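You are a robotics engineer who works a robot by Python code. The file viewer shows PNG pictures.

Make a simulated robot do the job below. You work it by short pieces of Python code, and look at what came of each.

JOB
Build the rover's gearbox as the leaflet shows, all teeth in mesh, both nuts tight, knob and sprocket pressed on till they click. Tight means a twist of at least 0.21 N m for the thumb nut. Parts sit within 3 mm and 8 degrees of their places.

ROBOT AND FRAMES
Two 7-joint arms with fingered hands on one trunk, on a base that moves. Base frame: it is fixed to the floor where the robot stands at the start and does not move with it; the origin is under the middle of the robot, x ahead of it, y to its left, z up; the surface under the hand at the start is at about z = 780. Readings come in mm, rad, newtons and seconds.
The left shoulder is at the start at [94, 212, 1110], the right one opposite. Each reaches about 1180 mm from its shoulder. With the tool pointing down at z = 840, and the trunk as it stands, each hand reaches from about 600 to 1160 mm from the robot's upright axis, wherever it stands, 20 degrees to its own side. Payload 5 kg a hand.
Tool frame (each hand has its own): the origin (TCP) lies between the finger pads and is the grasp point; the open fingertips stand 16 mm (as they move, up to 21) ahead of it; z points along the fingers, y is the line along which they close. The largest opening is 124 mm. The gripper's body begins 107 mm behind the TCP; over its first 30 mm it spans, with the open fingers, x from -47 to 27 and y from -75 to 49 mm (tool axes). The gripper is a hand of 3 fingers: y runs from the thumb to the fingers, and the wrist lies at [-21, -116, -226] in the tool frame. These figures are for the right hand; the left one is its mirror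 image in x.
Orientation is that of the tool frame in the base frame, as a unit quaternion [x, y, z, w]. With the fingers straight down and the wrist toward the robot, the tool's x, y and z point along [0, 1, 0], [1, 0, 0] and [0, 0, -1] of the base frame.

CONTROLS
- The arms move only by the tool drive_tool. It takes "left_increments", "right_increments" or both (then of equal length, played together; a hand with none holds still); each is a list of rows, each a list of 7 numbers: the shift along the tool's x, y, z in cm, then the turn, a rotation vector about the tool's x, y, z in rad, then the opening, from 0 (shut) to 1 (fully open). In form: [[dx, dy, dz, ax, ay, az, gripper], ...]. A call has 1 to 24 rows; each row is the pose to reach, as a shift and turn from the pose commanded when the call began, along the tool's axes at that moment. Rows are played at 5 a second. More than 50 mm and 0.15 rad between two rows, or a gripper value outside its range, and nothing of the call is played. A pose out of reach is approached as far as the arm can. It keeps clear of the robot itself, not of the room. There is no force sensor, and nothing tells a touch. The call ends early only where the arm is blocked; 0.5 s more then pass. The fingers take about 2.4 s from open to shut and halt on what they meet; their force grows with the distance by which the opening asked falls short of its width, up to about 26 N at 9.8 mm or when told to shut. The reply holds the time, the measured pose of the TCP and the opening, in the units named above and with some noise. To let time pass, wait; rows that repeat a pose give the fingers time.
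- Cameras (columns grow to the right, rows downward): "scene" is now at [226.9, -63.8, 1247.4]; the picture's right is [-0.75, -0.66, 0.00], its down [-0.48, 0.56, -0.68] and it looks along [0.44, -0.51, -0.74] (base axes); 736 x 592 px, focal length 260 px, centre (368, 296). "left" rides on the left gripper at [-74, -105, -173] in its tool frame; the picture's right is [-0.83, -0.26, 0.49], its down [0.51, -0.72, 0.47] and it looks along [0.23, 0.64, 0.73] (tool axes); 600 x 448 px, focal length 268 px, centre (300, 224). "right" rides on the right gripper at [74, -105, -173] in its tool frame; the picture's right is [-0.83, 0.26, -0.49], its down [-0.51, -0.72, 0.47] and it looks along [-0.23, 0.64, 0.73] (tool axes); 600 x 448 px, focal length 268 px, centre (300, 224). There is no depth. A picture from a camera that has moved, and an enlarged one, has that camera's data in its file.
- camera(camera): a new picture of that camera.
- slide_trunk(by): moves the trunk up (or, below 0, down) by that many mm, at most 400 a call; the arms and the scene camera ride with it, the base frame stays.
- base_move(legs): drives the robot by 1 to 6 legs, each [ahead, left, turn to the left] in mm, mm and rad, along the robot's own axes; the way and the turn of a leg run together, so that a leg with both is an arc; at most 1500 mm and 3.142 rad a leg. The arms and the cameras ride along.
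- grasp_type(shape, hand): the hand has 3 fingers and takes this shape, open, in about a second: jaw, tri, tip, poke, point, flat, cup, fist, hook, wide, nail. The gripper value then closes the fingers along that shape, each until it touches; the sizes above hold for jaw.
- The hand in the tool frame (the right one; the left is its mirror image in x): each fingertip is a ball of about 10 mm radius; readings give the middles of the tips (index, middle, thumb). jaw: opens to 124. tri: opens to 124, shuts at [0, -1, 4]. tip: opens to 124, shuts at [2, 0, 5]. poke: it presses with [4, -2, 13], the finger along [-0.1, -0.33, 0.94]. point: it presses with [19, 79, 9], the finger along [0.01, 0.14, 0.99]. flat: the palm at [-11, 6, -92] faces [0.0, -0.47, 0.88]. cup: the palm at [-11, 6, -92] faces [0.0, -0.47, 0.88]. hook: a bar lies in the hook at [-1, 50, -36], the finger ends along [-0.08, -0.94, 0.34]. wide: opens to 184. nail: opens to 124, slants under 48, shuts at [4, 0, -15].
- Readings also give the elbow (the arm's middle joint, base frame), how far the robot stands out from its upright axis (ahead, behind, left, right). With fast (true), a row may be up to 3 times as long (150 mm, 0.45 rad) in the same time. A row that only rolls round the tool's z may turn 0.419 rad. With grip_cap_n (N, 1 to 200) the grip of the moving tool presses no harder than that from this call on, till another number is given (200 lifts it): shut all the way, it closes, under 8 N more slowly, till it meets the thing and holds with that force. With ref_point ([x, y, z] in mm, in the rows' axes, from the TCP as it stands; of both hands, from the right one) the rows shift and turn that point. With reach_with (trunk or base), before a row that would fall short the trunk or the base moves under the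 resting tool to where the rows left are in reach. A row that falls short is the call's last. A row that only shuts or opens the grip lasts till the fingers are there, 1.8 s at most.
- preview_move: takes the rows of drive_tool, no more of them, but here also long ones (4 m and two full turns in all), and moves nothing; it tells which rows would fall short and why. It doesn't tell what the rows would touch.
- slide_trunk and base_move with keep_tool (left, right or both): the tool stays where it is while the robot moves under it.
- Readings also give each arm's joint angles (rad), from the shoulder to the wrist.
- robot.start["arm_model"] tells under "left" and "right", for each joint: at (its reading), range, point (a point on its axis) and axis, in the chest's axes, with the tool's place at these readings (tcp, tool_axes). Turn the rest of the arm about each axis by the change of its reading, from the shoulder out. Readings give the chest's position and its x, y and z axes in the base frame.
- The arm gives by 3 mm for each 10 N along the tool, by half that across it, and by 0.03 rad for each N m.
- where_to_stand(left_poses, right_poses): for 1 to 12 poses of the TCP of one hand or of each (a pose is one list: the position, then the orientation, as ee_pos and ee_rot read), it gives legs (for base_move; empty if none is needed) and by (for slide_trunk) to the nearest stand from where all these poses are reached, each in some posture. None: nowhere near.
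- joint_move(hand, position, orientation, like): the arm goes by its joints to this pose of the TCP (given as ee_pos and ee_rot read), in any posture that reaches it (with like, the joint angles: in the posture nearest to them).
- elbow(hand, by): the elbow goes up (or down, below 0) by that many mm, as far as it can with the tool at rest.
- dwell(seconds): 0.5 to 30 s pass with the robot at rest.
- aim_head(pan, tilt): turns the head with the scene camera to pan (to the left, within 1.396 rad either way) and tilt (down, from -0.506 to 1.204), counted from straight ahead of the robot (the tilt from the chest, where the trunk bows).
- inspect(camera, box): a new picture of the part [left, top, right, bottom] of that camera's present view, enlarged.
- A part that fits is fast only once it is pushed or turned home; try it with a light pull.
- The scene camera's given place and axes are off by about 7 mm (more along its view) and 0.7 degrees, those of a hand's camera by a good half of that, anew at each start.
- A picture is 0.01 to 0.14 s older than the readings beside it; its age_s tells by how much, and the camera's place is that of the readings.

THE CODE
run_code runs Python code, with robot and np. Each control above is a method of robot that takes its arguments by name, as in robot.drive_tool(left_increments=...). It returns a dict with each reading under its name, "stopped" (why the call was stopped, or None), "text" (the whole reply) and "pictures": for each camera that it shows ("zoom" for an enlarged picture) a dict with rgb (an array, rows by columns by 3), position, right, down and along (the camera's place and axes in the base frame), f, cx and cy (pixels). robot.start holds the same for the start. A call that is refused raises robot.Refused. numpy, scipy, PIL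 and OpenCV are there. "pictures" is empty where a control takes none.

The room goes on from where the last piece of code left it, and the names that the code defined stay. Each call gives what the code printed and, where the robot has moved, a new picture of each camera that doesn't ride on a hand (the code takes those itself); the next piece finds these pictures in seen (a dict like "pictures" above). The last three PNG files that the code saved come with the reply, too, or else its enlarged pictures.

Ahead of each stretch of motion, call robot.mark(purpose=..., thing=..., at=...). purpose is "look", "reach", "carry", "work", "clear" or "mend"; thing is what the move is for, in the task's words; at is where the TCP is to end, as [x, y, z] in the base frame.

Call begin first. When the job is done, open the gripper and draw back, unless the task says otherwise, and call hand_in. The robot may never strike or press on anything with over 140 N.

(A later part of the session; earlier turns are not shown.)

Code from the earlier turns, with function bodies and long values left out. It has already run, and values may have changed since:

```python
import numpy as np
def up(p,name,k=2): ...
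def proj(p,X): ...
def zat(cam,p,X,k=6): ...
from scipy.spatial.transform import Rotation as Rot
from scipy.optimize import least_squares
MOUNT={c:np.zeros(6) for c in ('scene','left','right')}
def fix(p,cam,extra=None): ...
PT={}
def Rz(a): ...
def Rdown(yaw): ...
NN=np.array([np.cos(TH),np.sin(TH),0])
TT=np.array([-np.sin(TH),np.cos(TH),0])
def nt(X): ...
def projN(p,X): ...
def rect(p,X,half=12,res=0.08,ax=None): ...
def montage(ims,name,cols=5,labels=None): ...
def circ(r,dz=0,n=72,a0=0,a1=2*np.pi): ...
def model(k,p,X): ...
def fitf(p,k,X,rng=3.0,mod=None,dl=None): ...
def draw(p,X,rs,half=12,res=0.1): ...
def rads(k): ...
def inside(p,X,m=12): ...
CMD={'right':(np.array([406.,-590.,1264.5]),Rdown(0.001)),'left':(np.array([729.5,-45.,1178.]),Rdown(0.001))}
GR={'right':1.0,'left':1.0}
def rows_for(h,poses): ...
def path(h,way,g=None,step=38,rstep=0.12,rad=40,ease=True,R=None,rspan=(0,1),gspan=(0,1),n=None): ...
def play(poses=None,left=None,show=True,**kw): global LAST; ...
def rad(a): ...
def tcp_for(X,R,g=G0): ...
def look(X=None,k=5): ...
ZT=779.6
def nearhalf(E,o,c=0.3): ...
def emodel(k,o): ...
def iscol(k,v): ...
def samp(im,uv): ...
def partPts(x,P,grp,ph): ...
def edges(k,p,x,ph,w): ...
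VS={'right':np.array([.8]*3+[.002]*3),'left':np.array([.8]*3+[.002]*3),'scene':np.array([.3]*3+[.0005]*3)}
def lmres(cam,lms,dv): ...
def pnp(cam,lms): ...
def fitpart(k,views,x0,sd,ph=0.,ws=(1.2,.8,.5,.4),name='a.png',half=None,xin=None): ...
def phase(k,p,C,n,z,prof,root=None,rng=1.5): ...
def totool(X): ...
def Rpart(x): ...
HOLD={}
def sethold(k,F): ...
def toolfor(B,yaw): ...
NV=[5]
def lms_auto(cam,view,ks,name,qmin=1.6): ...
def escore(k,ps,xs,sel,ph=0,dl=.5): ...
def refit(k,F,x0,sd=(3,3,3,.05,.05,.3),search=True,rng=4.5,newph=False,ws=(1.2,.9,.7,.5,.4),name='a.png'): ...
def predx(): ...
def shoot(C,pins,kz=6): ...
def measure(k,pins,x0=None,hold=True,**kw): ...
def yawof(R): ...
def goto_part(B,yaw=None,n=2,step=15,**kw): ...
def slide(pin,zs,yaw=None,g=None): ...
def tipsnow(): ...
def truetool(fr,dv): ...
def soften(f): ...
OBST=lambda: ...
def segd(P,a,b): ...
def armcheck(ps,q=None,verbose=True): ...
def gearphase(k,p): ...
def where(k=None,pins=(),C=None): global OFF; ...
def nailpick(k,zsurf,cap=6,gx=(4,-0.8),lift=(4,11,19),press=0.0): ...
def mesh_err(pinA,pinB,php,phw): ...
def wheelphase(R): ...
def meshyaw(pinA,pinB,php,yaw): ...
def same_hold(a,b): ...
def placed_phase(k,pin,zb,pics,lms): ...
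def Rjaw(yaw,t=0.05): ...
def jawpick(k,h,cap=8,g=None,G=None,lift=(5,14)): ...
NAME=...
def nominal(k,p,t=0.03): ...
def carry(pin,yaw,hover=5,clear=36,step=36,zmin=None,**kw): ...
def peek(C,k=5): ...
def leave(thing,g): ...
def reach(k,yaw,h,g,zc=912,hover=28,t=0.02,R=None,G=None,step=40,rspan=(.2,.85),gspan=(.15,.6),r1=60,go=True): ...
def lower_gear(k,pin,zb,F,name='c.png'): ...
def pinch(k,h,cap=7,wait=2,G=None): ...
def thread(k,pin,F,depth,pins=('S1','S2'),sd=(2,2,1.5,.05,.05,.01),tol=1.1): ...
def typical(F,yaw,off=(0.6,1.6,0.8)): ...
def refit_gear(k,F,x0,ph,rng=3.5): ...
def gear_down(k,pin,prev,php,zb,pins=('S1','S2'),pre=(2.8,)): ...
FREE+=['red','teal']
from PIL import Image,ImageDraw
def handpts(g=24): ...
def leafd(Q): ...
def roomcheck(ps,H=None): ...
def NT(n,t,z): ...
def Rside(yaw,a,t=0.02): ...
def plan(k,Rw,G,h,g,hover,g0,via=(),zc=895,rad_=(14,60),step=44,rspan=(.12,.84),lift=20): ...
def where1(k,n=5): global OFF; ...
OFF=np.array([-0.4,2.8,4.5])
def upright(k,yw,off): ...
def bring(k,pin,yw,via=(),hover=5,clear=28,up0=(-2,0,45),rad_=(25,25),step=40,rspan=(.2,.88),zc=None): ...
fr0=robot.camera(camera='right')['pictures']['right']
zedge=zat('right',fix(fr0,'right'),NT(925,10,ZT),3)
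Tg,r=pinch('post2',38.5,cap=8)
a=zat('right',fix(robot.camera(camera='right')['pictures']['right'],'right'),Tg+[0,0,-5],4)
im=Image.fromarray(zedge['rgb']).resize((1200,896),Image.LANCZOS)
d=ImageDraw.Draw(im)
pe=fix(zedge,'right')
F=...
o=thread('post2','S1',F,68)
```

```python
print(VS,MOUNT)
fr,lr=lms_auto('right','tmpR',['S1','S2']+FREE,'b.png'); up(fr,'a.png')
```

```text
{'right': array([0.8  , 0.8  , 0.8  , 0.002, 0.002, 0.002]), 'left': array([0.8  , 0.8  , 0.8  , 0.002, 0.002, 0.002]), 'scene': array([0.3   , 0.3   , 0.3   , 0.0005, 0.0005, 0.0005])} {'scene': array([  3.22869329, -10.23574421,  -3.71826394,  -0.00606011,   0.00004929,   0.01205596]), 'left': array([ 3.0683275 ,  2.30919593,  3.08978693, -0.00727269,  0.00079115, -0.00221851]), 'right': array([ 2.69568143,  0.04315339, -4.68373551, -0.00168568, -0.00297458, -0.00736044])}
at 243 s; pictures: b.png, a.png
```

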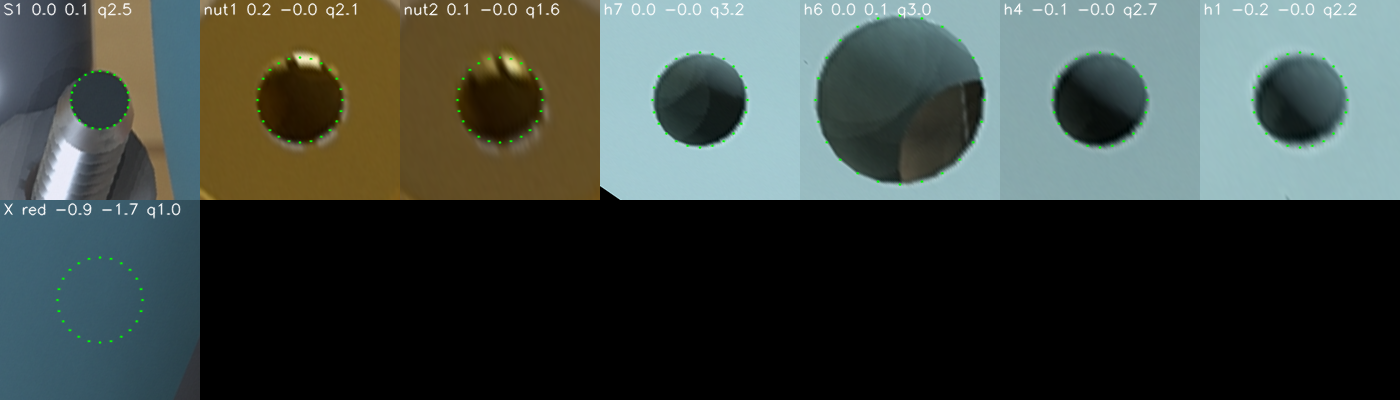

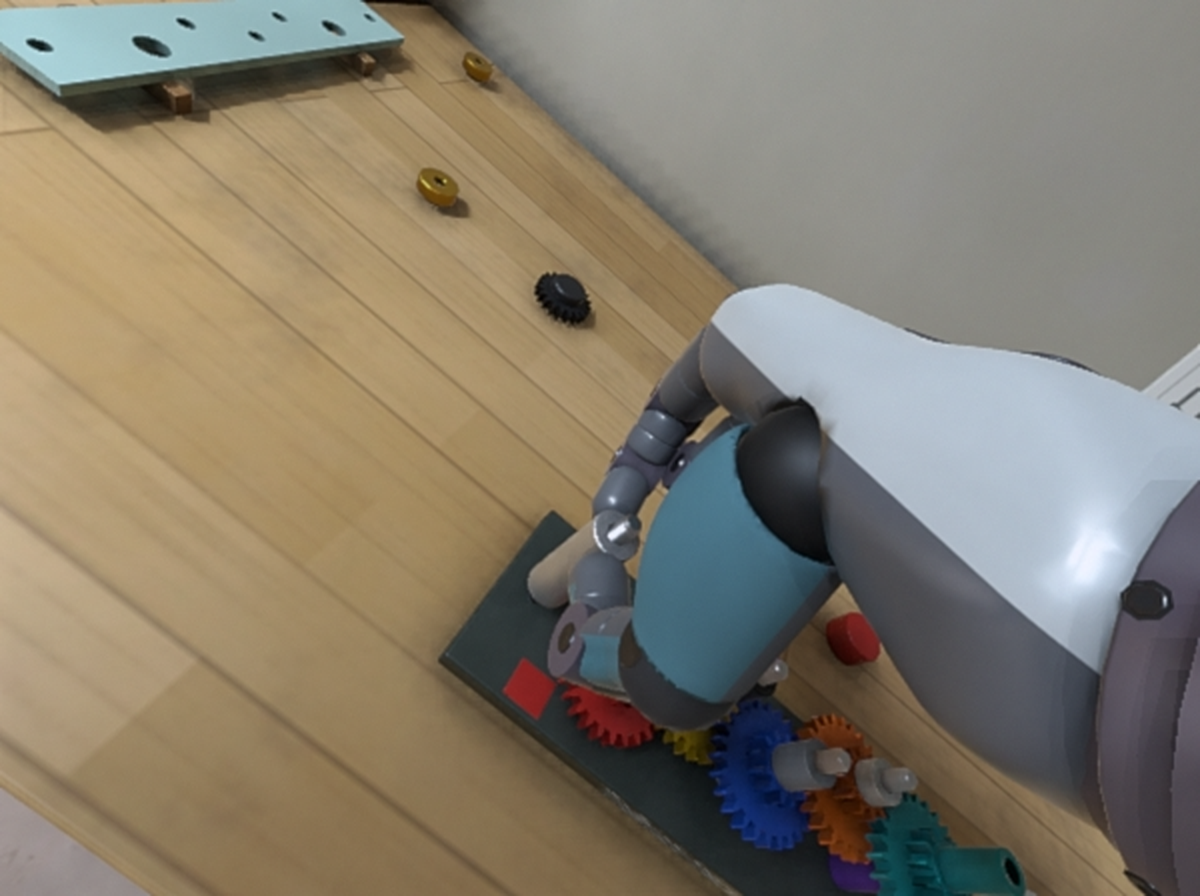

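```python
fs,ls=lms_auto('scene','tmpS',['S1']+FREE,None); dr=pnp('right',lr); ds=pnp('scene',ls); print(dr,ds)
PT['mk']=np.mean([PT['m%d'%i] for i in (1,2,3,4)],0)
ZZ={}; ims=[]; lab=[]
for k in ('mk','knob','sprocket'):
    zr=zat('right',fix(fr,'right'),PT[k]); zs=zat('scene',fix(fs,'scene'),PT[k]); ZZ[k]=(fix(zr,'right',dr[0]),fix(zs,'scene',ds[0]))
for j in (0,1):
    for k in ZZ: ims.append(draw(ZZ[k][j],PT[k],{'mk':[8,9],'knob':[13.6],'sprocket':[11,13,22]}[k],26,.11)); lab.append(k)
montage(ims,'a.png',3,lab)
```

```text
(array([ 0.15521878,  1.81793899, -0.38478196,  0.00006759, -0.00119763,  0.00031476]), {'S1': 0.4, 'nut1': 0.6, 'nut2': 0.5, 'h7': 0.3, 'h6': 0.4, 'h4': 0.3, 'h1': 0.6}) (array([ 0.03027503, -0.00192989,  0.0284935 ,  0.00003049,  0.00008756,  0.00009485]), {'S1': 0.3, 'nut1': 0.2, 'nut2': 0.1, 'h7': 0.1, 'h6': 0.1, 'h4': 0.1, 'h1': 0.0})
at 243 s; pictures: a.png
```

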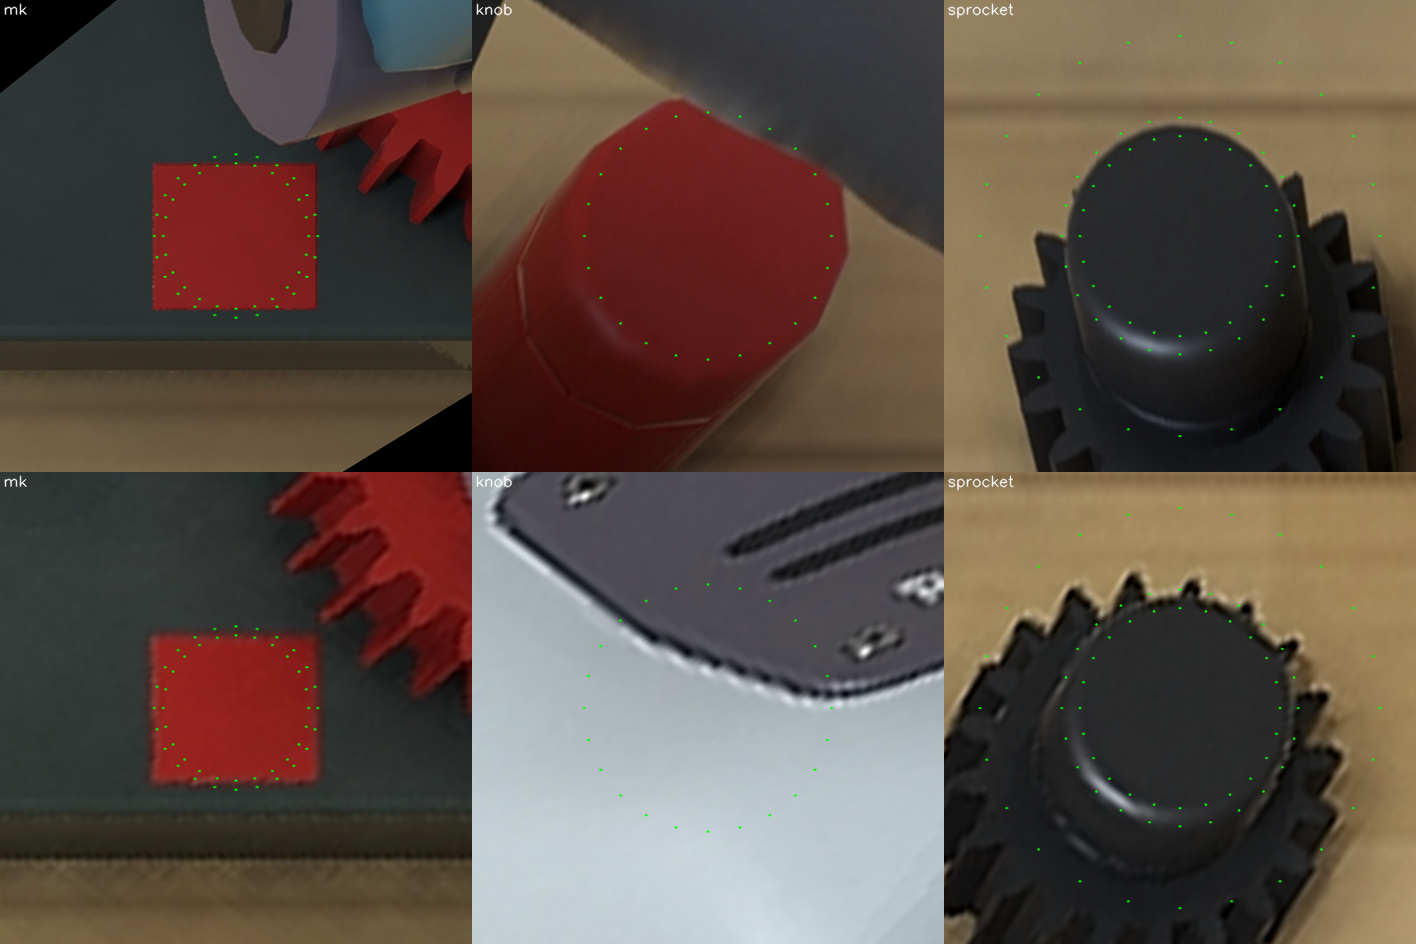

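```python
_model0=model; _rads0=rads
def model(k,p,X):
    if k=='mk':
        s=np.linspace(-.85,.85,14)[:,None]; P=np.r_[8*NN+9*s*TT,-8*NN+9*s*TT,9*TT+8*s*NN,-9*TT+8*s*NN]; N=np.repeat([NN,-NN,TT,-TT],14,0); return P,N
    return _model0(k,p,X)
def rads(k): return [8,9] if k=='mk' else _rads0(k)
Ys=[fitf(ZZ['mk'][j],'mk',PT['mk'],2.) for j in (0,1)]; print(Ys,PT['mk'])
PT['mk']=(Ys[0][0]+Ys[1][0])/2; FREE.append('mk')
HS=['h%d'%i for i in range(1,8)]; PIN7=['S2','A5','A4','A3','A2','A1','S1']
PC0=(PT['h1']+PT['h7'])/2; d=PT['h7']-PT['h1']; PSI0=np.arctan2(d[1],d[0])-np.pi/2
PC1=(PT['S1']+PT['S2'])/2; d=PT['S1']-PT['S2']; PSI1=np.arctan2(d[1],d[0])-np.pi/2
HL={h:Rz(-PSI0)@(PT[h]-PC0) for h in HS}
print(PC0,np.degrees(PSI0),PC1,np.degrees(PSI1))
for h,p in zip(HS,PIN7): print(h,HL[h].round(2),p,(Rz(-PSI1)@(PT[p]-PC1)).round(2))
for c in ('pc1','pc2','pc3','pc4'): print((Rz(-PSI0)@(PT[c]-PC0)).round(1))
zp=zat('scene',fix(fs,'scene'),PC0,4); im=rect(fix(zp,'scene',ds[0]),PC0,160,.3,(Rz(PSI0)@[0,-1.,0],Rz(PSI0)@[-1.,0,0])); Image.fromarray(im).save('a.png')
```

```text
[(array([ 361.03826541, -493.58943925,  794.21992931]), 3.9502198696136475), (array([ 360.97576541, -493.55193925,  794.21992931]), 1.5449225902557373)] [ 361.01326541 -493.76443925  794.21992931]
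[ 647.57463527 -171.72958604  797.81776165] 83.05159601528689 [ 371.85333757 -601.64143255  874.81800631] -12.552956678524566
h1 [  -0.   -121.9    -0.01] S2 [  -0.   -121.93    0.  ]
h2 [ -7.24 -71.7   -0.01] A5 [ -7.32 -71.59 -16.12]
h3 [  7.24 -35.86  -0.02] A4 [  7.13 -35.72 -16.11]
h4 [-7.25 -0.    0.  ] A3 [ -7.34   0.05 -16.12]
h5 [ 7.25 35.88 -0.01] A2 [  7.19  35.92 -16.12]
h6 [-7.28 71.72 -0.01] A1 [ -7.32  71.82 -16.12]
h7 [ -0.   121.9    0.01] S1 [ -0.   121.93  -0.  ]
[  23.9 -134.7    0. ]
[ -24.  -134.8   -0. ]
[-24.3 134.8  -0. ]
[ 23.2 135.4  -0. ]
at 243 s; pictures: a.png
```

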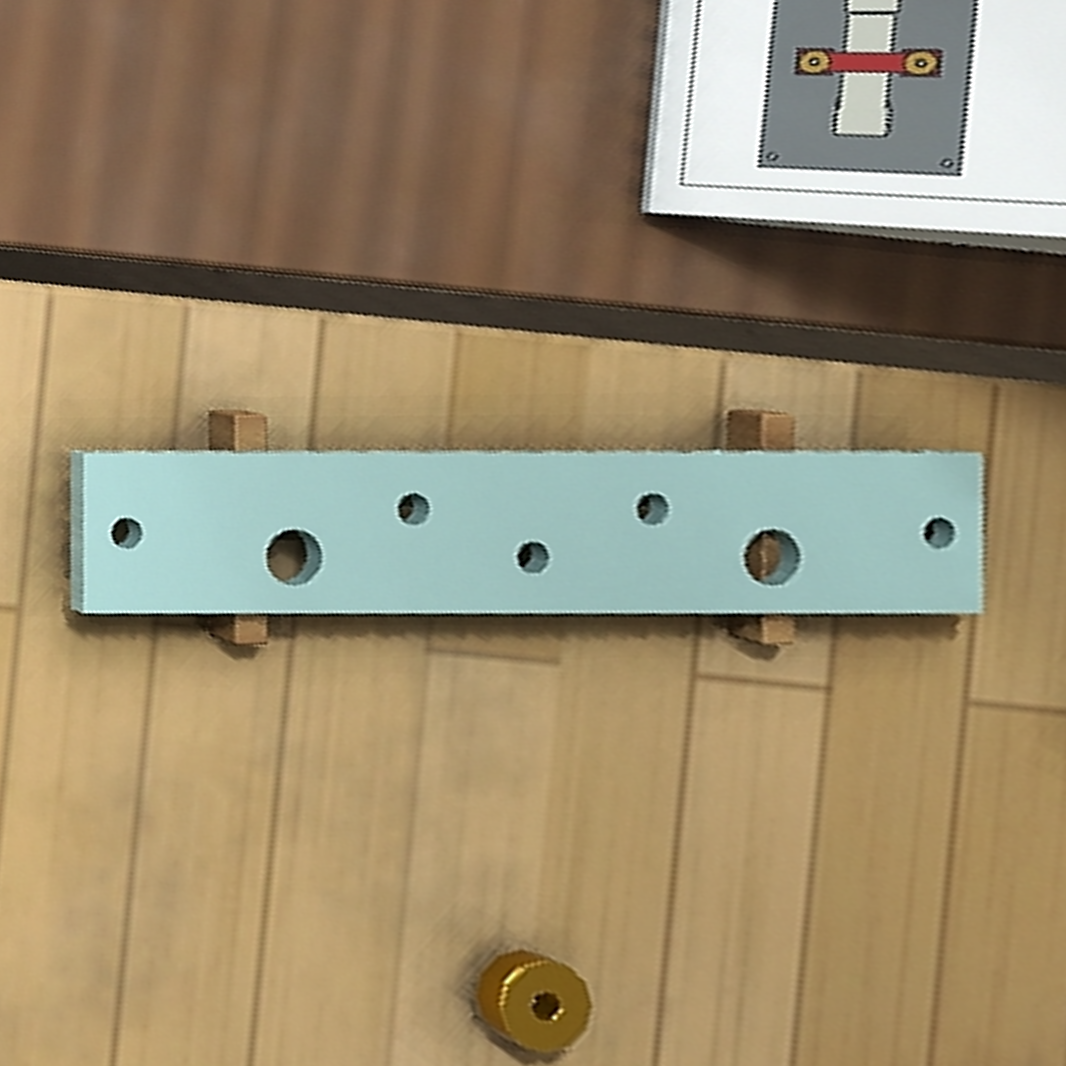

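```python
NAME['plate']='top plate'; PT['plate']=PC0.copy()
Rw=Rdown(PSI0); Gp=np.array([-2.,-0.5,9.8])
ps,Tw,ok=plan('plate',Rw,Gp,13.8,40,42,26,zc=905,lift=35,rad_=(16,45),step=44)
Hj=np.array([(31,91,15,0),(-37,91,15,0),(31,91,-60,0),(-37,91,-60,0),(70,-108,-178,24)],float); roomcheck([(Tw,Rw,1)],Hj)
if ok:
    leave('pillar',26)
    robot.mark(purpose='reach',thing='top plate',at=(Tw-[0,0,42]).tolist()); play(ps)
    r=robot.grasp_type(shape='jaw',hand='right'); GR['right']=1.0; LAST=r; print(r['right_fingertips'],r['right_opening'])
    FREE+=['h5','h3','h2']; where('plate')
```

```text
rows 18
wall (np.float64(134.6), 18, 11) leaflet (np.float64(50.5), 18, 4)
arm clearance (57, 0) end elbow [ 231. -398.  943.] q [ 0.96  0.62 -0.39  1.54  1.33 -1.53 -1.08]
every row is in reach
right fingertips at the last pose, as now bent (base frame): [[643.0, -156.0, 818.0], [657.0, -175.0, 875.0], [640.0, -190.0, 820.0]]
wall (np.float64(239.7), 0, 1) leaflet (np.float64(23.2), 0, 1)
t 248.9 cmd [ 645.3 -172.6  843.2] err [1.3 1.2 2.2] [-0.    -0.004  0.001] open 39.6 tips [[3.8, 29.6, -13.4], [-13.7, -4.7, -56.9], [2.2, -31.0, -17.8]] q [0.993, 0.627, -0.368, 1.583, 1.339, -1.585, -1.026] elbow [242.2, -401.5, 953.6] chest [-16.3, 81.1, 1276.8]
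[[7.6, 70.7, 3.9], [-16.3, 63.4, 5.0], [1.8, -70.9, 3.8]] 115.6
lm 5 true-cmd [1.85 0.61 3.1 ] [ 0.0011 -0.0055  0.0013] part top in tool [-0.1  0.2 48.5]
at 250 s; pictures: scene, b.png, a.png
```

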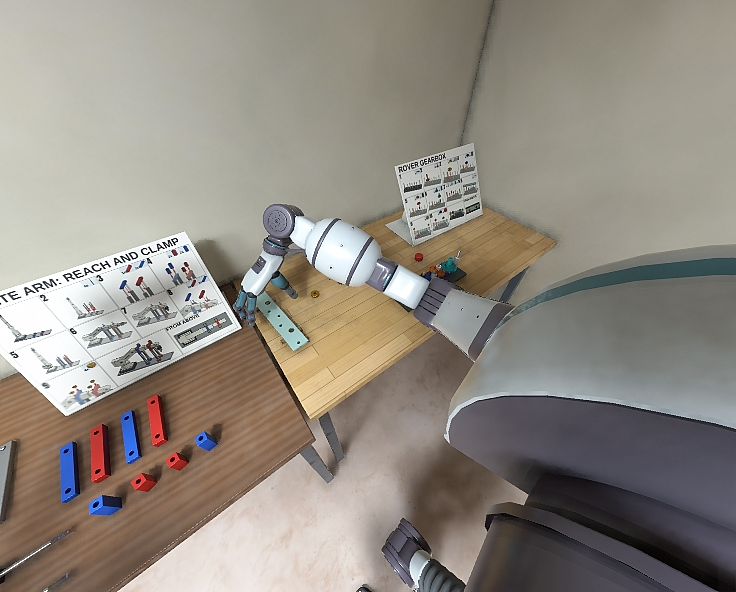

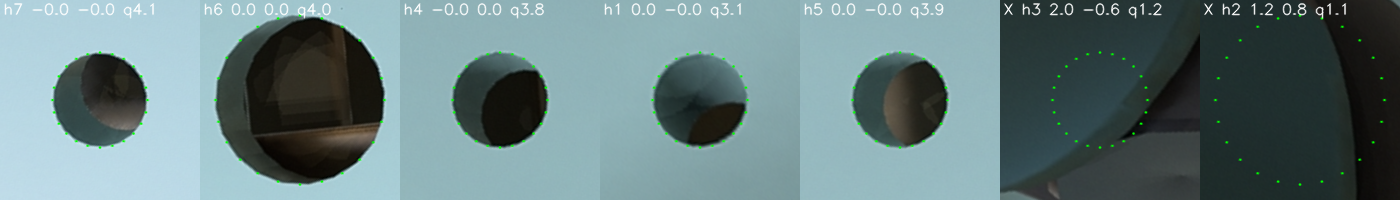

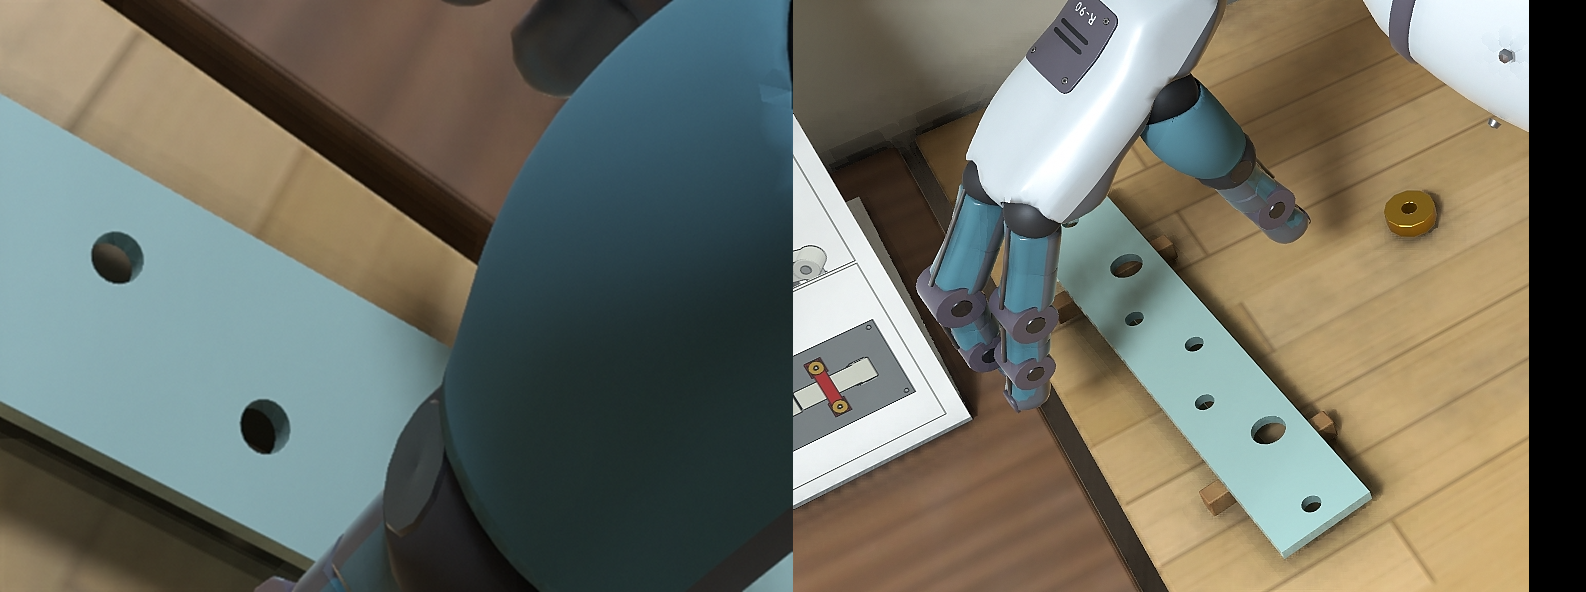

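```python
T,R=CMD['right']; Tg=tcp_for(np.r_[PC0[:2],ZT+13.8],R,Gp)-OFF
ps=path('right',[Tg],g=58/124,step=9,gspan=(0,.8)); print(len(ps))
r=play(ps); Tt,Rt=where('plate')
print('tips world',(Tt+np.array(r['right_fingertips'])@Rt.T).round(1), 'local',((Tt+np.array(r['right_fingertips'])@Rt.T-PC0)@Rz(PSI0)).round(1))
```

```text
6
t 251.6 cmd [ 643.8 -171.6  800.1] err [1.1 3.1 2. ] [-0.    -0.006  0.001] open 65.8 tips [[8.0, 38.8, 4.2], [-14.6, 40.3, 4.8], [0.1, -46.2, 4.3]] q [0.946, 0.604, -0.368, 1.546, 1.306, -1.541, -1.08] elbow [230.7, -392.9, 936.2] chest [-16.5, 81.2, 1277.2]
lm 6 true-cmd [0.99 1.88 1.99] [-0.002  -0.0052  0.0015] part top in tool [-3.  -1.7  4.3]
tips world [[ 641.5 -130.2  797.8]
 [ 664.1 -131.5  797.3]
 [ 639.2 -215.6  797.9]] local [[ 40.4  11.   -0. ]
 [ 42.  -11.6  -0.5]
 [-44.5   3.    0. ]]
at 252 s; pictures: scene, b.png, a.png
```

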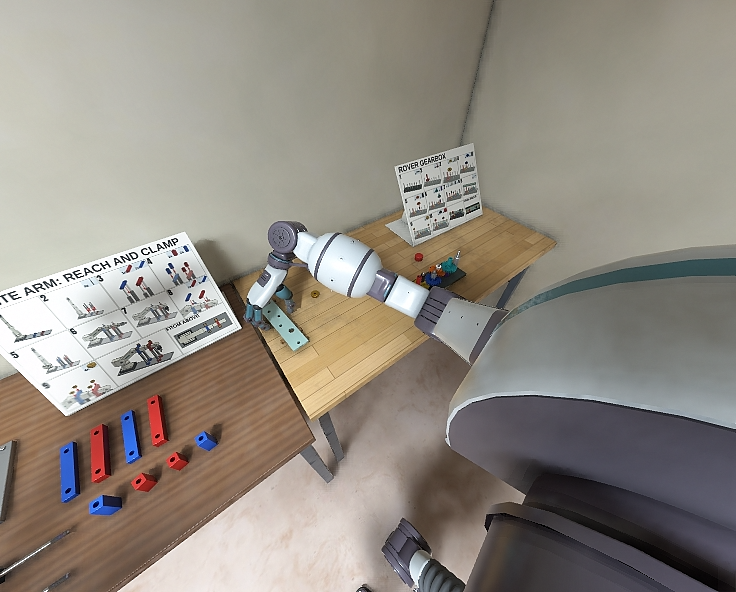

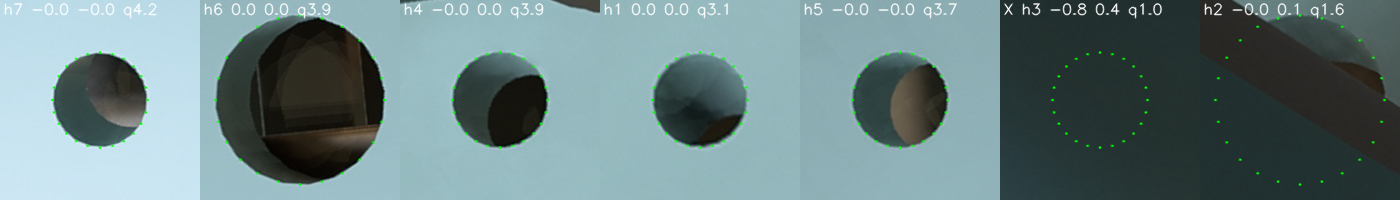

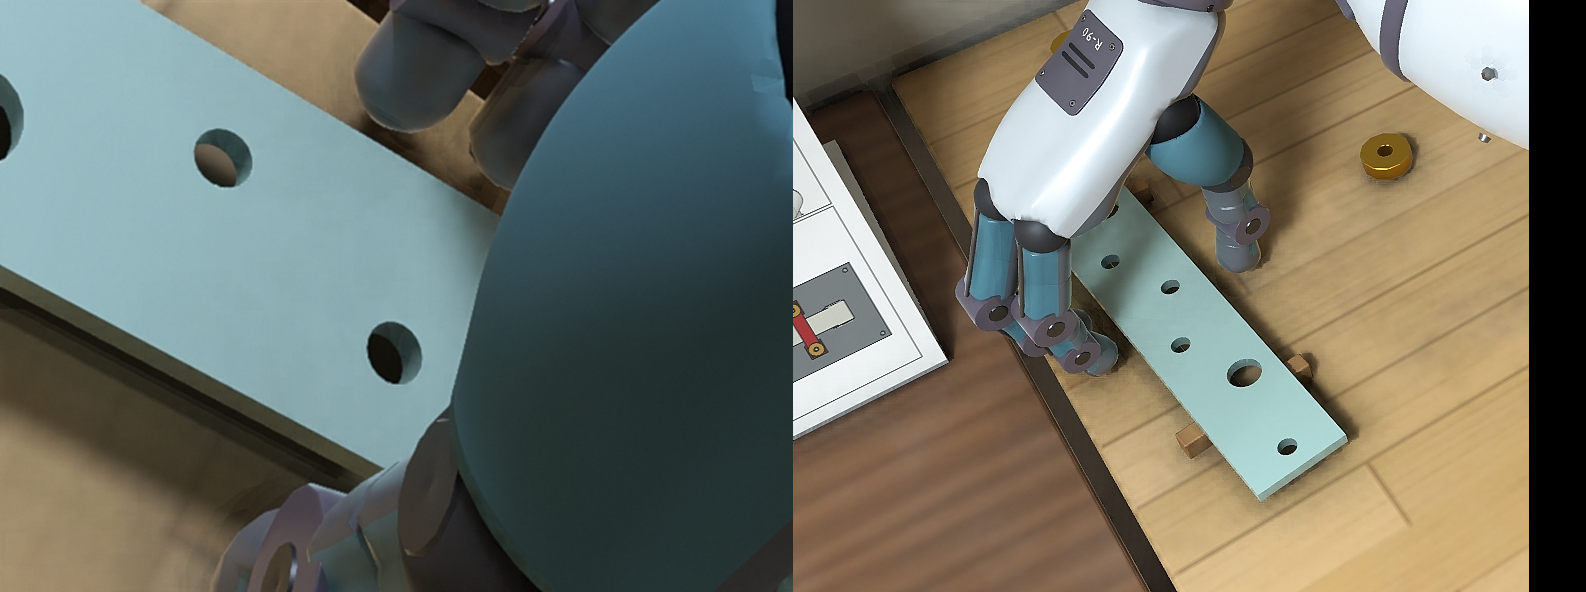

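```python
T,R=CMD['right']; Tg=T+[0,0,-3.5]+R@[-0.7,0,0]
r=play([(Tg,R,58/124),(Tg,R,0.0),(Tg,R,0.0),(Tg,R,0.0)],grip_cap_n=18)
for h in HS:
    if h in FREE: FREE.remove(h)
def platepts(x): return {h:x[:3]+Rpart(x)@HL[h] for h in HS}
def fitplate(x0,sd=(3,3,3,.04,.04,.03),pins=('S1',),rng=3.5,name='a.png'):
    """pose of the plate's top centre from its holes, seen by the hand and scene cameras"""
    NV[0]+=1; x0=np.array(x0,float); x=x0.copy(); cams=('right','scene'); V=[]
    for c in cams:
        full,l=lms_auto(c,'%s%d'%(c,NV[0]),list(pins)+FREE,'b.png' if c=='right' else None); pics=[]; zs={}
        for h,X in platepts(x).items():
            if not inside(fix(full,c),X,9): continue
            z=next((q for q in pics if inside(fix(q,c),X,14)),None)
            if z is None: z=zat(c,fix(full,c),X); pics.append(z)
            zs[h]=z
        V.append((c,l,zs,full))
    dv=[pnp(c,l)[0] for c,l,zs,_ in V]; print('lm',[len(v[1]) for v in V])
    for it,rg in enumerate((rng,2.0)):
        obs=[]; ims=[]; lab=[]; P=platepts(x)
        for j,(c,l,zs,_) in enumerate(V):
            for h,z in zs.items():
                p=fix(z,c,dv[j]); Y,q=fitf(p,h,P[h],rg); inner=iscol('plate',samp(p['rgb'].astype(np.float32),projN(p,Y+circ(rads(h)[0]+1.5)[0]))).mean()
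                ok=q>1.5 and inner>.55 and (it==0 or np.linalg.norm(Y-P[h])<1.0)
                if ok: obs.append((j,h,z,proj(p,Y)))
                ims.append(draw(p,Y,rads(h),10,.1)); lab.append('%s%s %.1f %.1f q%.1f'%('' if ok else 'X ',h,*(Y-P[h])[:2],q))
        def res(y):
            r=[(y[:6]-x0)/sd]+[lmres(c,l,y[6+6*j:12+6*j]) for j,(c,l,_,_) in enumerate(V)]; P=platepts(y[:6])
            for j,h,z,uv in obs:
                p=fix(z,cams[j],y[6+6*j:12+6*j]); r.append((proj(p,P[h])-uv)/(.3+.1*p['f']/np.linalg.norm(P[h]-p['position'])))
            return np.concatenate(r)
        s=least_squares(res,np.r_[x,dv[0],dv[1]],x_scale=np.r_[1,1,1,.01,.01,.01,VS['right'],VS['scene']],loss='cauchy',f_scale=2); x=s.x[:6]; dv=[s.x[6:12],s.x[12:18]]
    cov=np.linalg.inv(s.jac.T@s.jac); montage(ims,name,7,lab)
    print('plate',x[:3].round(2),'tilt',np.degrees(x[3:5]).round(2),'psi',round(np.degrees(x[5]),2),'sd',np.sqrt(np.diag(cov))[:3].round(2),np.degrees(np.sqrt(np.diag(cov))[3:6]).round(2),'obs',len(obs))
    T,Rt=CMD['right']; HOLD.update(k='plate',p=Rt.T@(x[:3]-T),R=Rt.T@Rpart(x),ph=0.)
    Tt,Rtt=truetool(V[0][3],dv[0]); print('in true tool',(Rtt.T@(x[:3]-Tt)).round(2),np.degrees(Rot.from_matrix(Rtt.T@Rpart(x)@np.array([[0,1.,0],[1,0,0],[0,0,-1]])).as_rotvec()).round(2),'true-cmd',(Tt-T).round(2),np.degrees(Rot.from_matrix(Rtt@Rt.T).as_rotvec()).round(2))
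    return dict(x=x,dv=dv,V=V,true=(Tt,Rtt))
HOLD.clear(); G=fitplate(np.r_[PC0,0,0,PSI0],sd=(2,2,1.5,.02,.02,.03),pins=()); print((G['x'][:3]-PC0).round(2)); look(Tg,4)
```

```text
t 253.6 cmd [ 644.5 -171.7  796.6] err [1.8 1.4 1.9] [ 0.002 -0.006  0.001] open 39.2 tips [[8.7, 28.4, 4.9], [-14.9, 29.0, 4.6], [-0.2, -34.2, 3.9]] q [0.944, 0.604, -0.368, 1.541, 1.304, -1.538, -1.087] elbow [229.4, -391.9, 935.0] chest [-16.5, 81.3, 1277.3]
lm [0, 3]
plate [ 647.4  -173.15  797.95] tilt [-0.17  0.  ] psi 83.78 sd [0.65 0.32 0.8 ] [0.72 0.14 0.09] obs 10
in true tool [-2.32 -2.29  1.28] [ 0.23  0.29 -0.69] true-cmd [0.87 1.08 2.61] [ 0.02 -0.31  0.04]
[-0.18 -1.43  0.13]
at 254 s; pictures: scene, a.png, b.png, c.png
```

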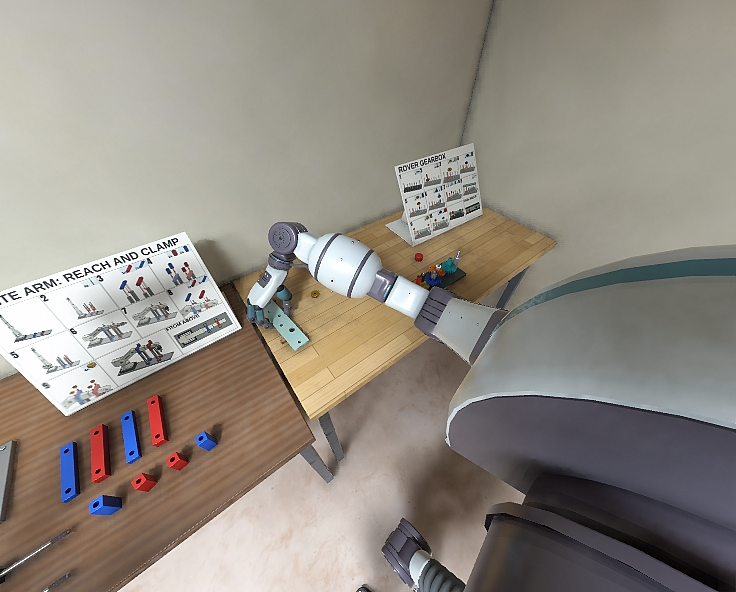

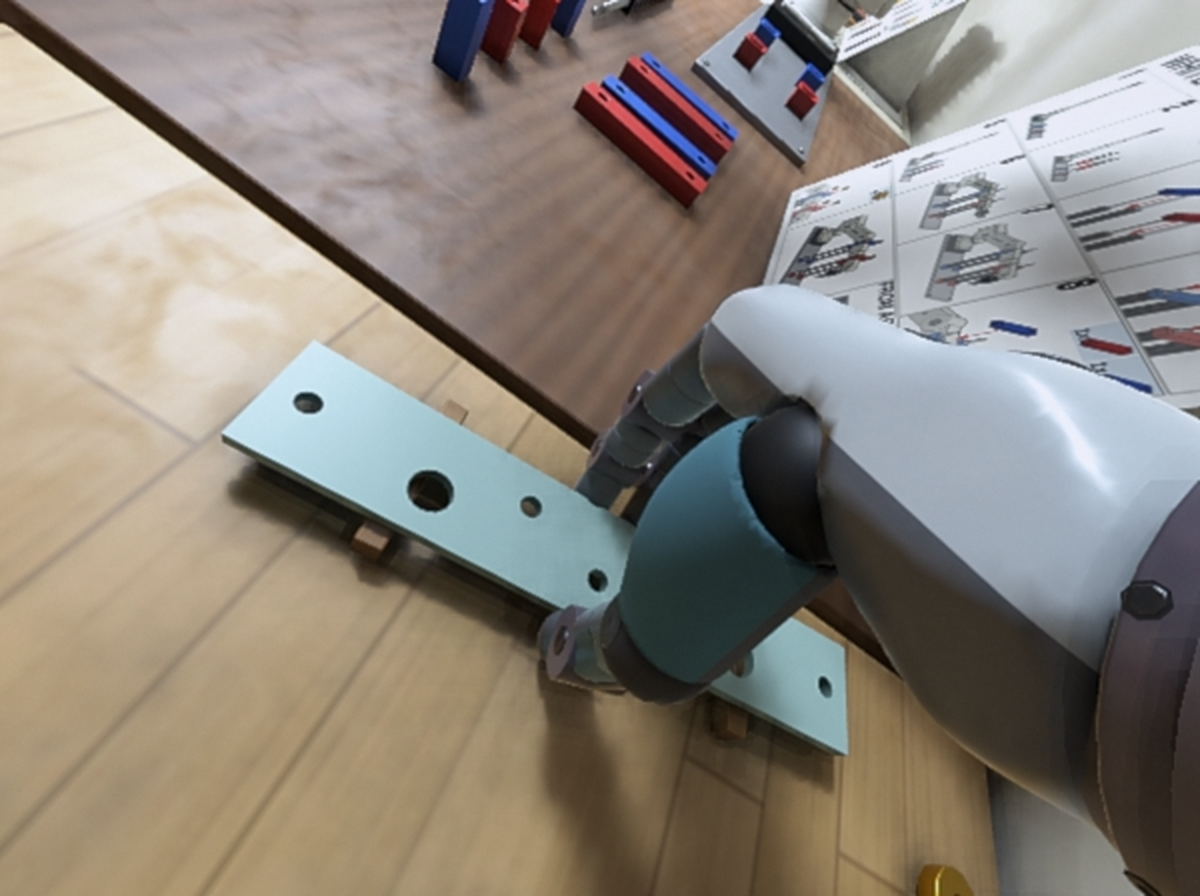

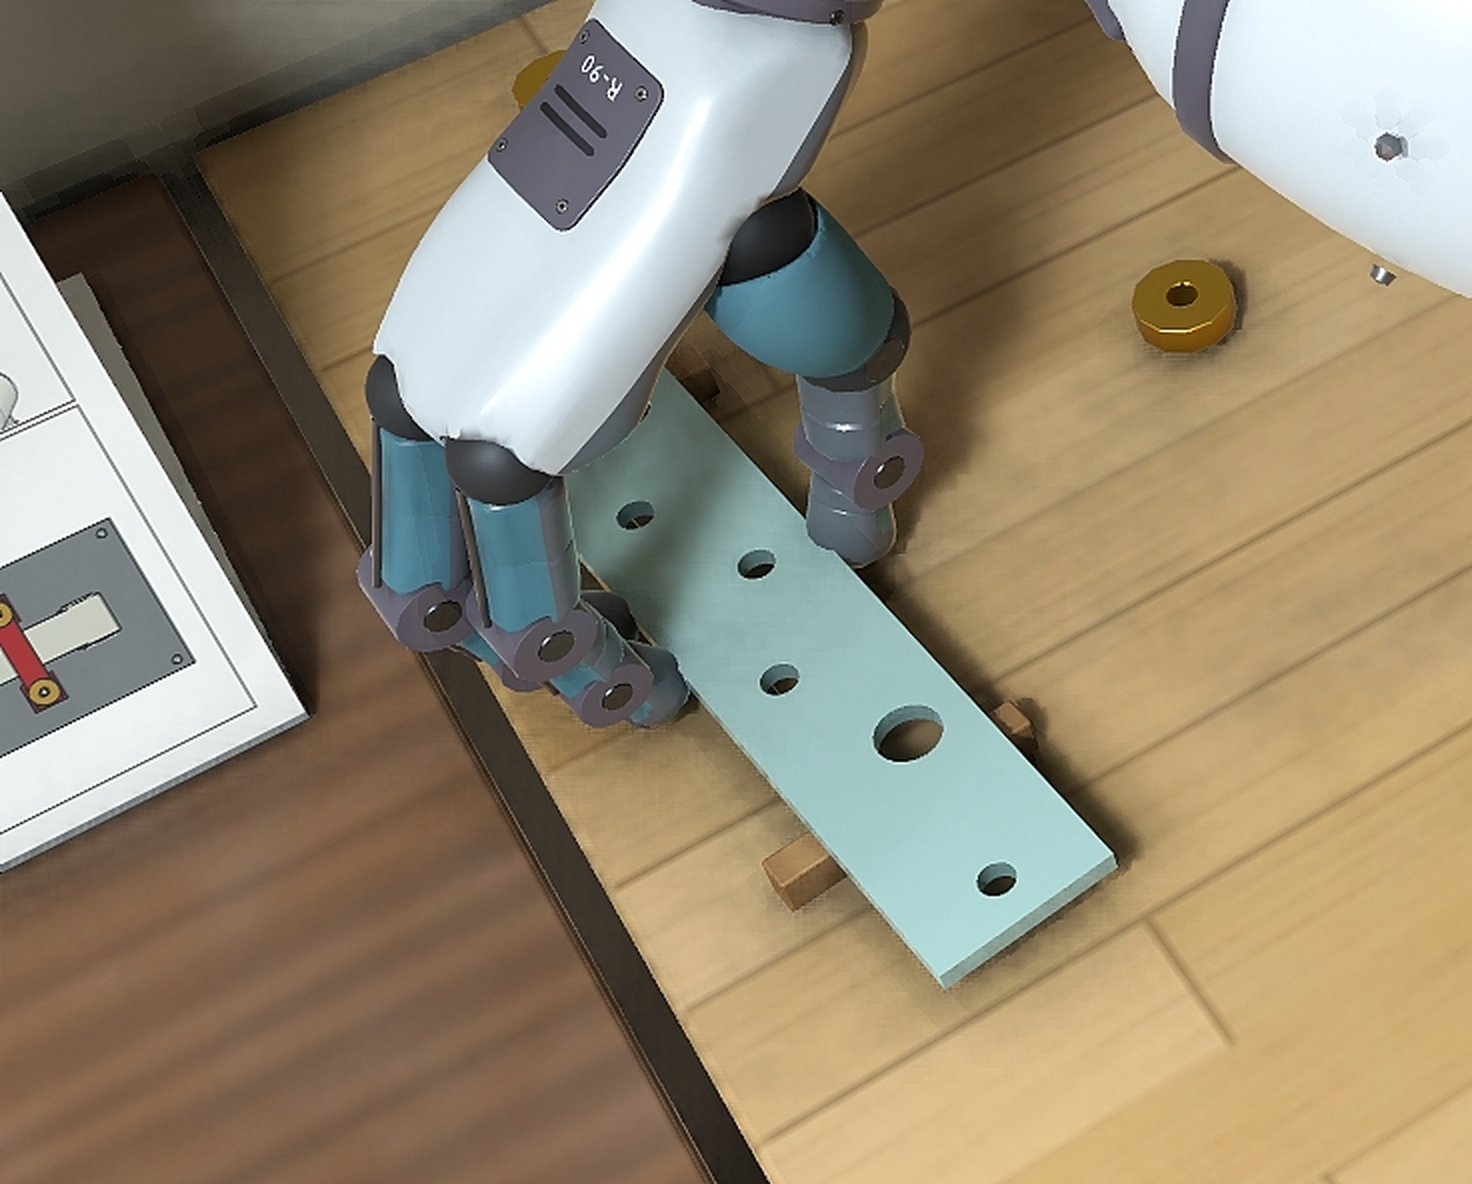

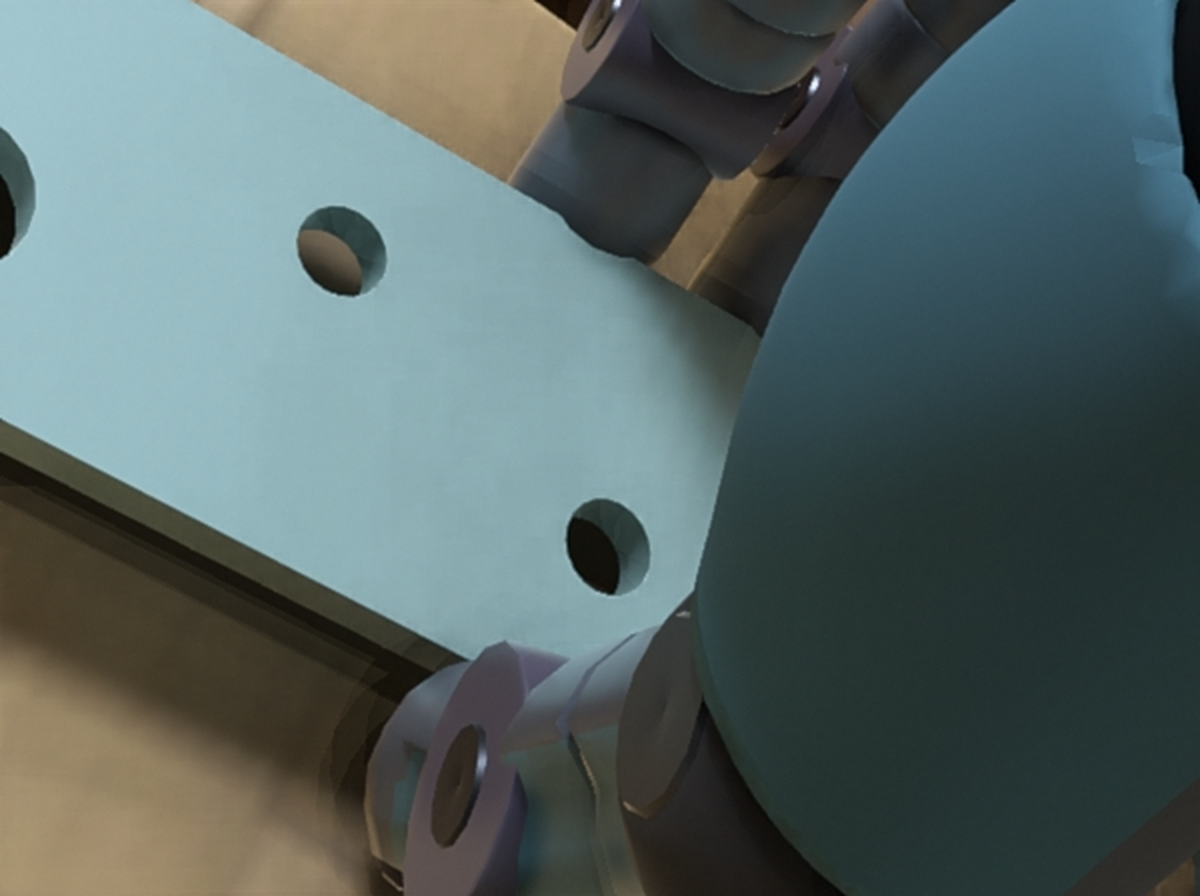

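```python
T,R=CMD['right']; robot.mark(purpose='carry',thing='top plate',at=[372.,-602.,884.])
play([(T+[0,0,z],R,0.0) for z in (3,10,22)])
G=fitplate(predx(),sd=(2,2,2.5,.03,.03,.03),pins=()); print(HOLD['p'])
```

```text
t 254.6 cmd [ 644.5 -171.7  818.6] err [-0.4  1.7  1.2] [-0.002 -0.008 -0.001] open 39.2 tips [[7.8, 28.1, 4.4], [-14.4, 27.3, 5.0], [-0.2, -34.2, 3.9]] q [0.956, 0.613, -0.361, 1.569, 1.314, -1.56, -1.056] elbow [234.4, -396.9, 940.7] chest [-16.5, 81.3, 1277.3]
lm [0, 3]
plate [ 646.54 -173.48  818.25] tilt [-0.12 -0.29] psi 83.38 sd [0.69 0.34 0.82] [0.82 0.15 0.09] obs 10
in true tool [-2.53 -2.49  1.34] [ 0.04  0.06 -0.26] true-cmd [-0.17  0.98  0.97] [-0.09 -0.36  0.07]
[-2.24966662 -1.53781965  0.35633317]
at 255 s; pictures: scene, a.png
```

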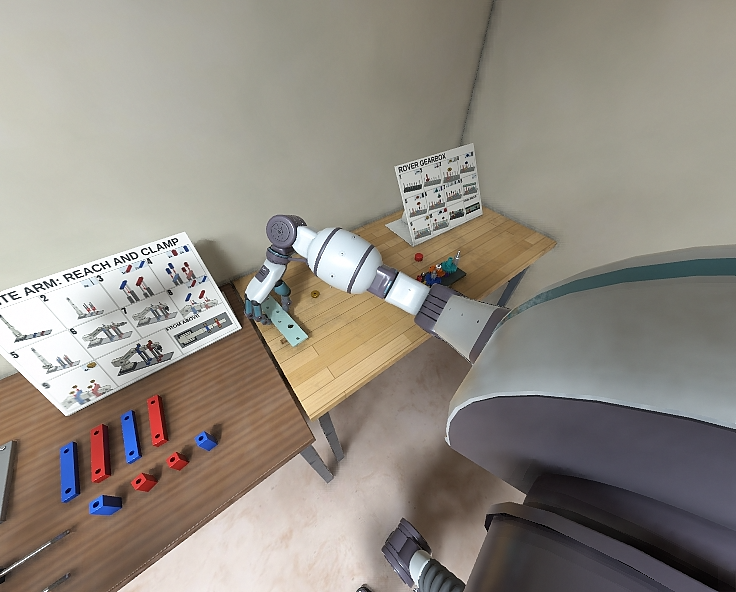

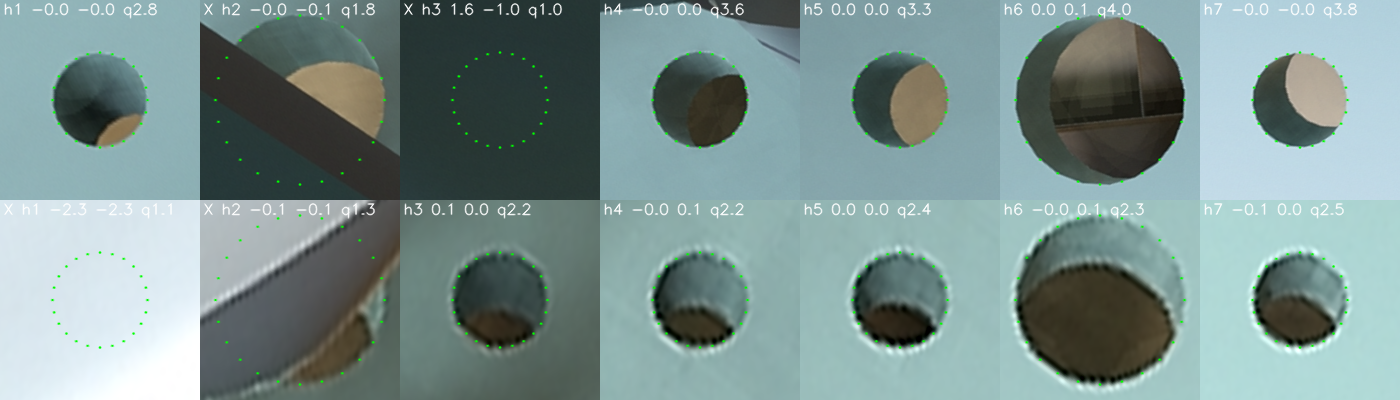

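```python
def plateto(z,dxy=(0,0)):
    Rp=Rz(PSI1); R=Rp@HOLD['R'].T; return np.r_[PC1[:2]+dxy,z]-R@HOLD['p'],R
Tt,Rtt=G['true']; HOLD['R']=Rtt.T@Rpart(G['x']); HOLD['p']=Rtt.T@(G['x'][:3]-Tt)+np.array([1.3,1.8,.8])@Rdown(PSI1)
T,R=CMD['right']; T2,R2=plateto(886.8)
ps=path('right',[np.r_[T[:2]+[-10,-25],915],np.r_[T2[:2],915],T2],R=R2,rad=[70,24],step=34,rstep=.11,rspan=(.13,.85)); print(len(ps))
Hp=np.r_[handpts(44),[(x,y,4,0) for x in (-138,133) for y in (-27,22)]]
w,l=roomcheck(ps,Hp); c=armcheck(ps)
for p,Rr,g in ps: print(np.round(nt(p)),round(np.degrees(yawof(Rr))),[np.round(nt(p+Rr@[x,0,7]))[:2].tolist() for x in (-138,133)])
print(robot.preview_move(right_increments=rows_for('right',ps[:24]))['text'][:200])
```

```text
27
wall (np.float64(129.1), 0, 18) leaflet (np.float64(63.2), 0, 4)
arm clearance (85, 0) end elbow [-127. -455.  941.] q [-0.01  0.69  0.86  2.01  0.93 -1.38 -0.06]
[666. -30. 829.] 83 [[803.0, -17.0], [534.0, -43.0]]
[665. -34. 842.] 83 [[803.0, -20.0], [533.0, -47.0]]
[664. -38. 857.] 83 [[802.0, -25.0], [532.0, -52.0]]
[663. -46. 873.] 83 [[800.0, -32.0], [530.0, -58.0]]
[660. -56. 889.] 83 [[797.0, -44.0], [527.0, -68.0]]
[655. -72. 902.] 78 [[793.0, -71.0], [522.0, -73.0]]
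[648. -92. 911.] 73 [[786.0, -103.0], [516.0, -80.0]]
[ 640. -114.  915.] 67 [[776.0, -138.0], [509.0, -90.0]]
[ 631. -137.  915.] 61 [[764.0, -175.0], [504.0, -100.0]]
[ 622. -162.  915.] 55 [[750.0, -213.0], [499.0, -112.0]]
[ 613. -186.  915.] 49 [[735.0, -251.0], [496.0, -124.0]]
[ 604. -212.  915.] 43 [[718.0, -289.0], [494.0, -137.0]]
[ 594. -238.  915.] 37 [[699.0, -327.0], [493.0, -151.0]]
[ 585. -263.  915.] 31 [[679.0, -364.0], [494.0, -166.0]]
[ 576. -289.  915.] 24 [[658.0, -399.0], [496.0, -183.0]]
[ 566. -314.  915.] 18 [[637.0, -433.0], [498.0, -200.0]]
[ 557. -339.  915.] 12 [[614.0, -465.0], [501.0, -218.0]]
[ 548. -364.  915.] 6 [[592.0, -494.0], [505.0, -238.0]]
[ 539. -387.  915.] 0 [[570.0, -522.0], [509.0, -257.0]]
[ 531. -410.  915.] -5 [[549.0, -546.0], [514.0, -278.0]]
[ 523. -431.  915.] -10 [[529.0, -569.0], [518.0, -298.0]]
[ 516. -451.  915.] -13 [[515.0, -589.0], [516.0, -318.0]]
[ 509. -469.  915.] -13 [[508.0, -607.0], [510.0, -336.0]]
[ 503. -486.  915.] -13 [[502.0, -624.0], [504.0, -353.0]]
[ 498. -499.  910.] -13 [[497.0, -637.0], [498.0, -366.0]]
[ 496. -505.  898.] -13 [[495.0, -643.0], [496.0, -372.0]]
[ 496. -506.  887.] -13 [[495.0, -644.0], [496.0, -373.0]]
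every row is in reach
right fingertips at the last pose, as now bent (base frame): [[415.0, -580.0, 911.0], [410.0, -603.0, 911.0], [352.0, -574.0, 912.0]]
at 255 s; pictures: scene
```

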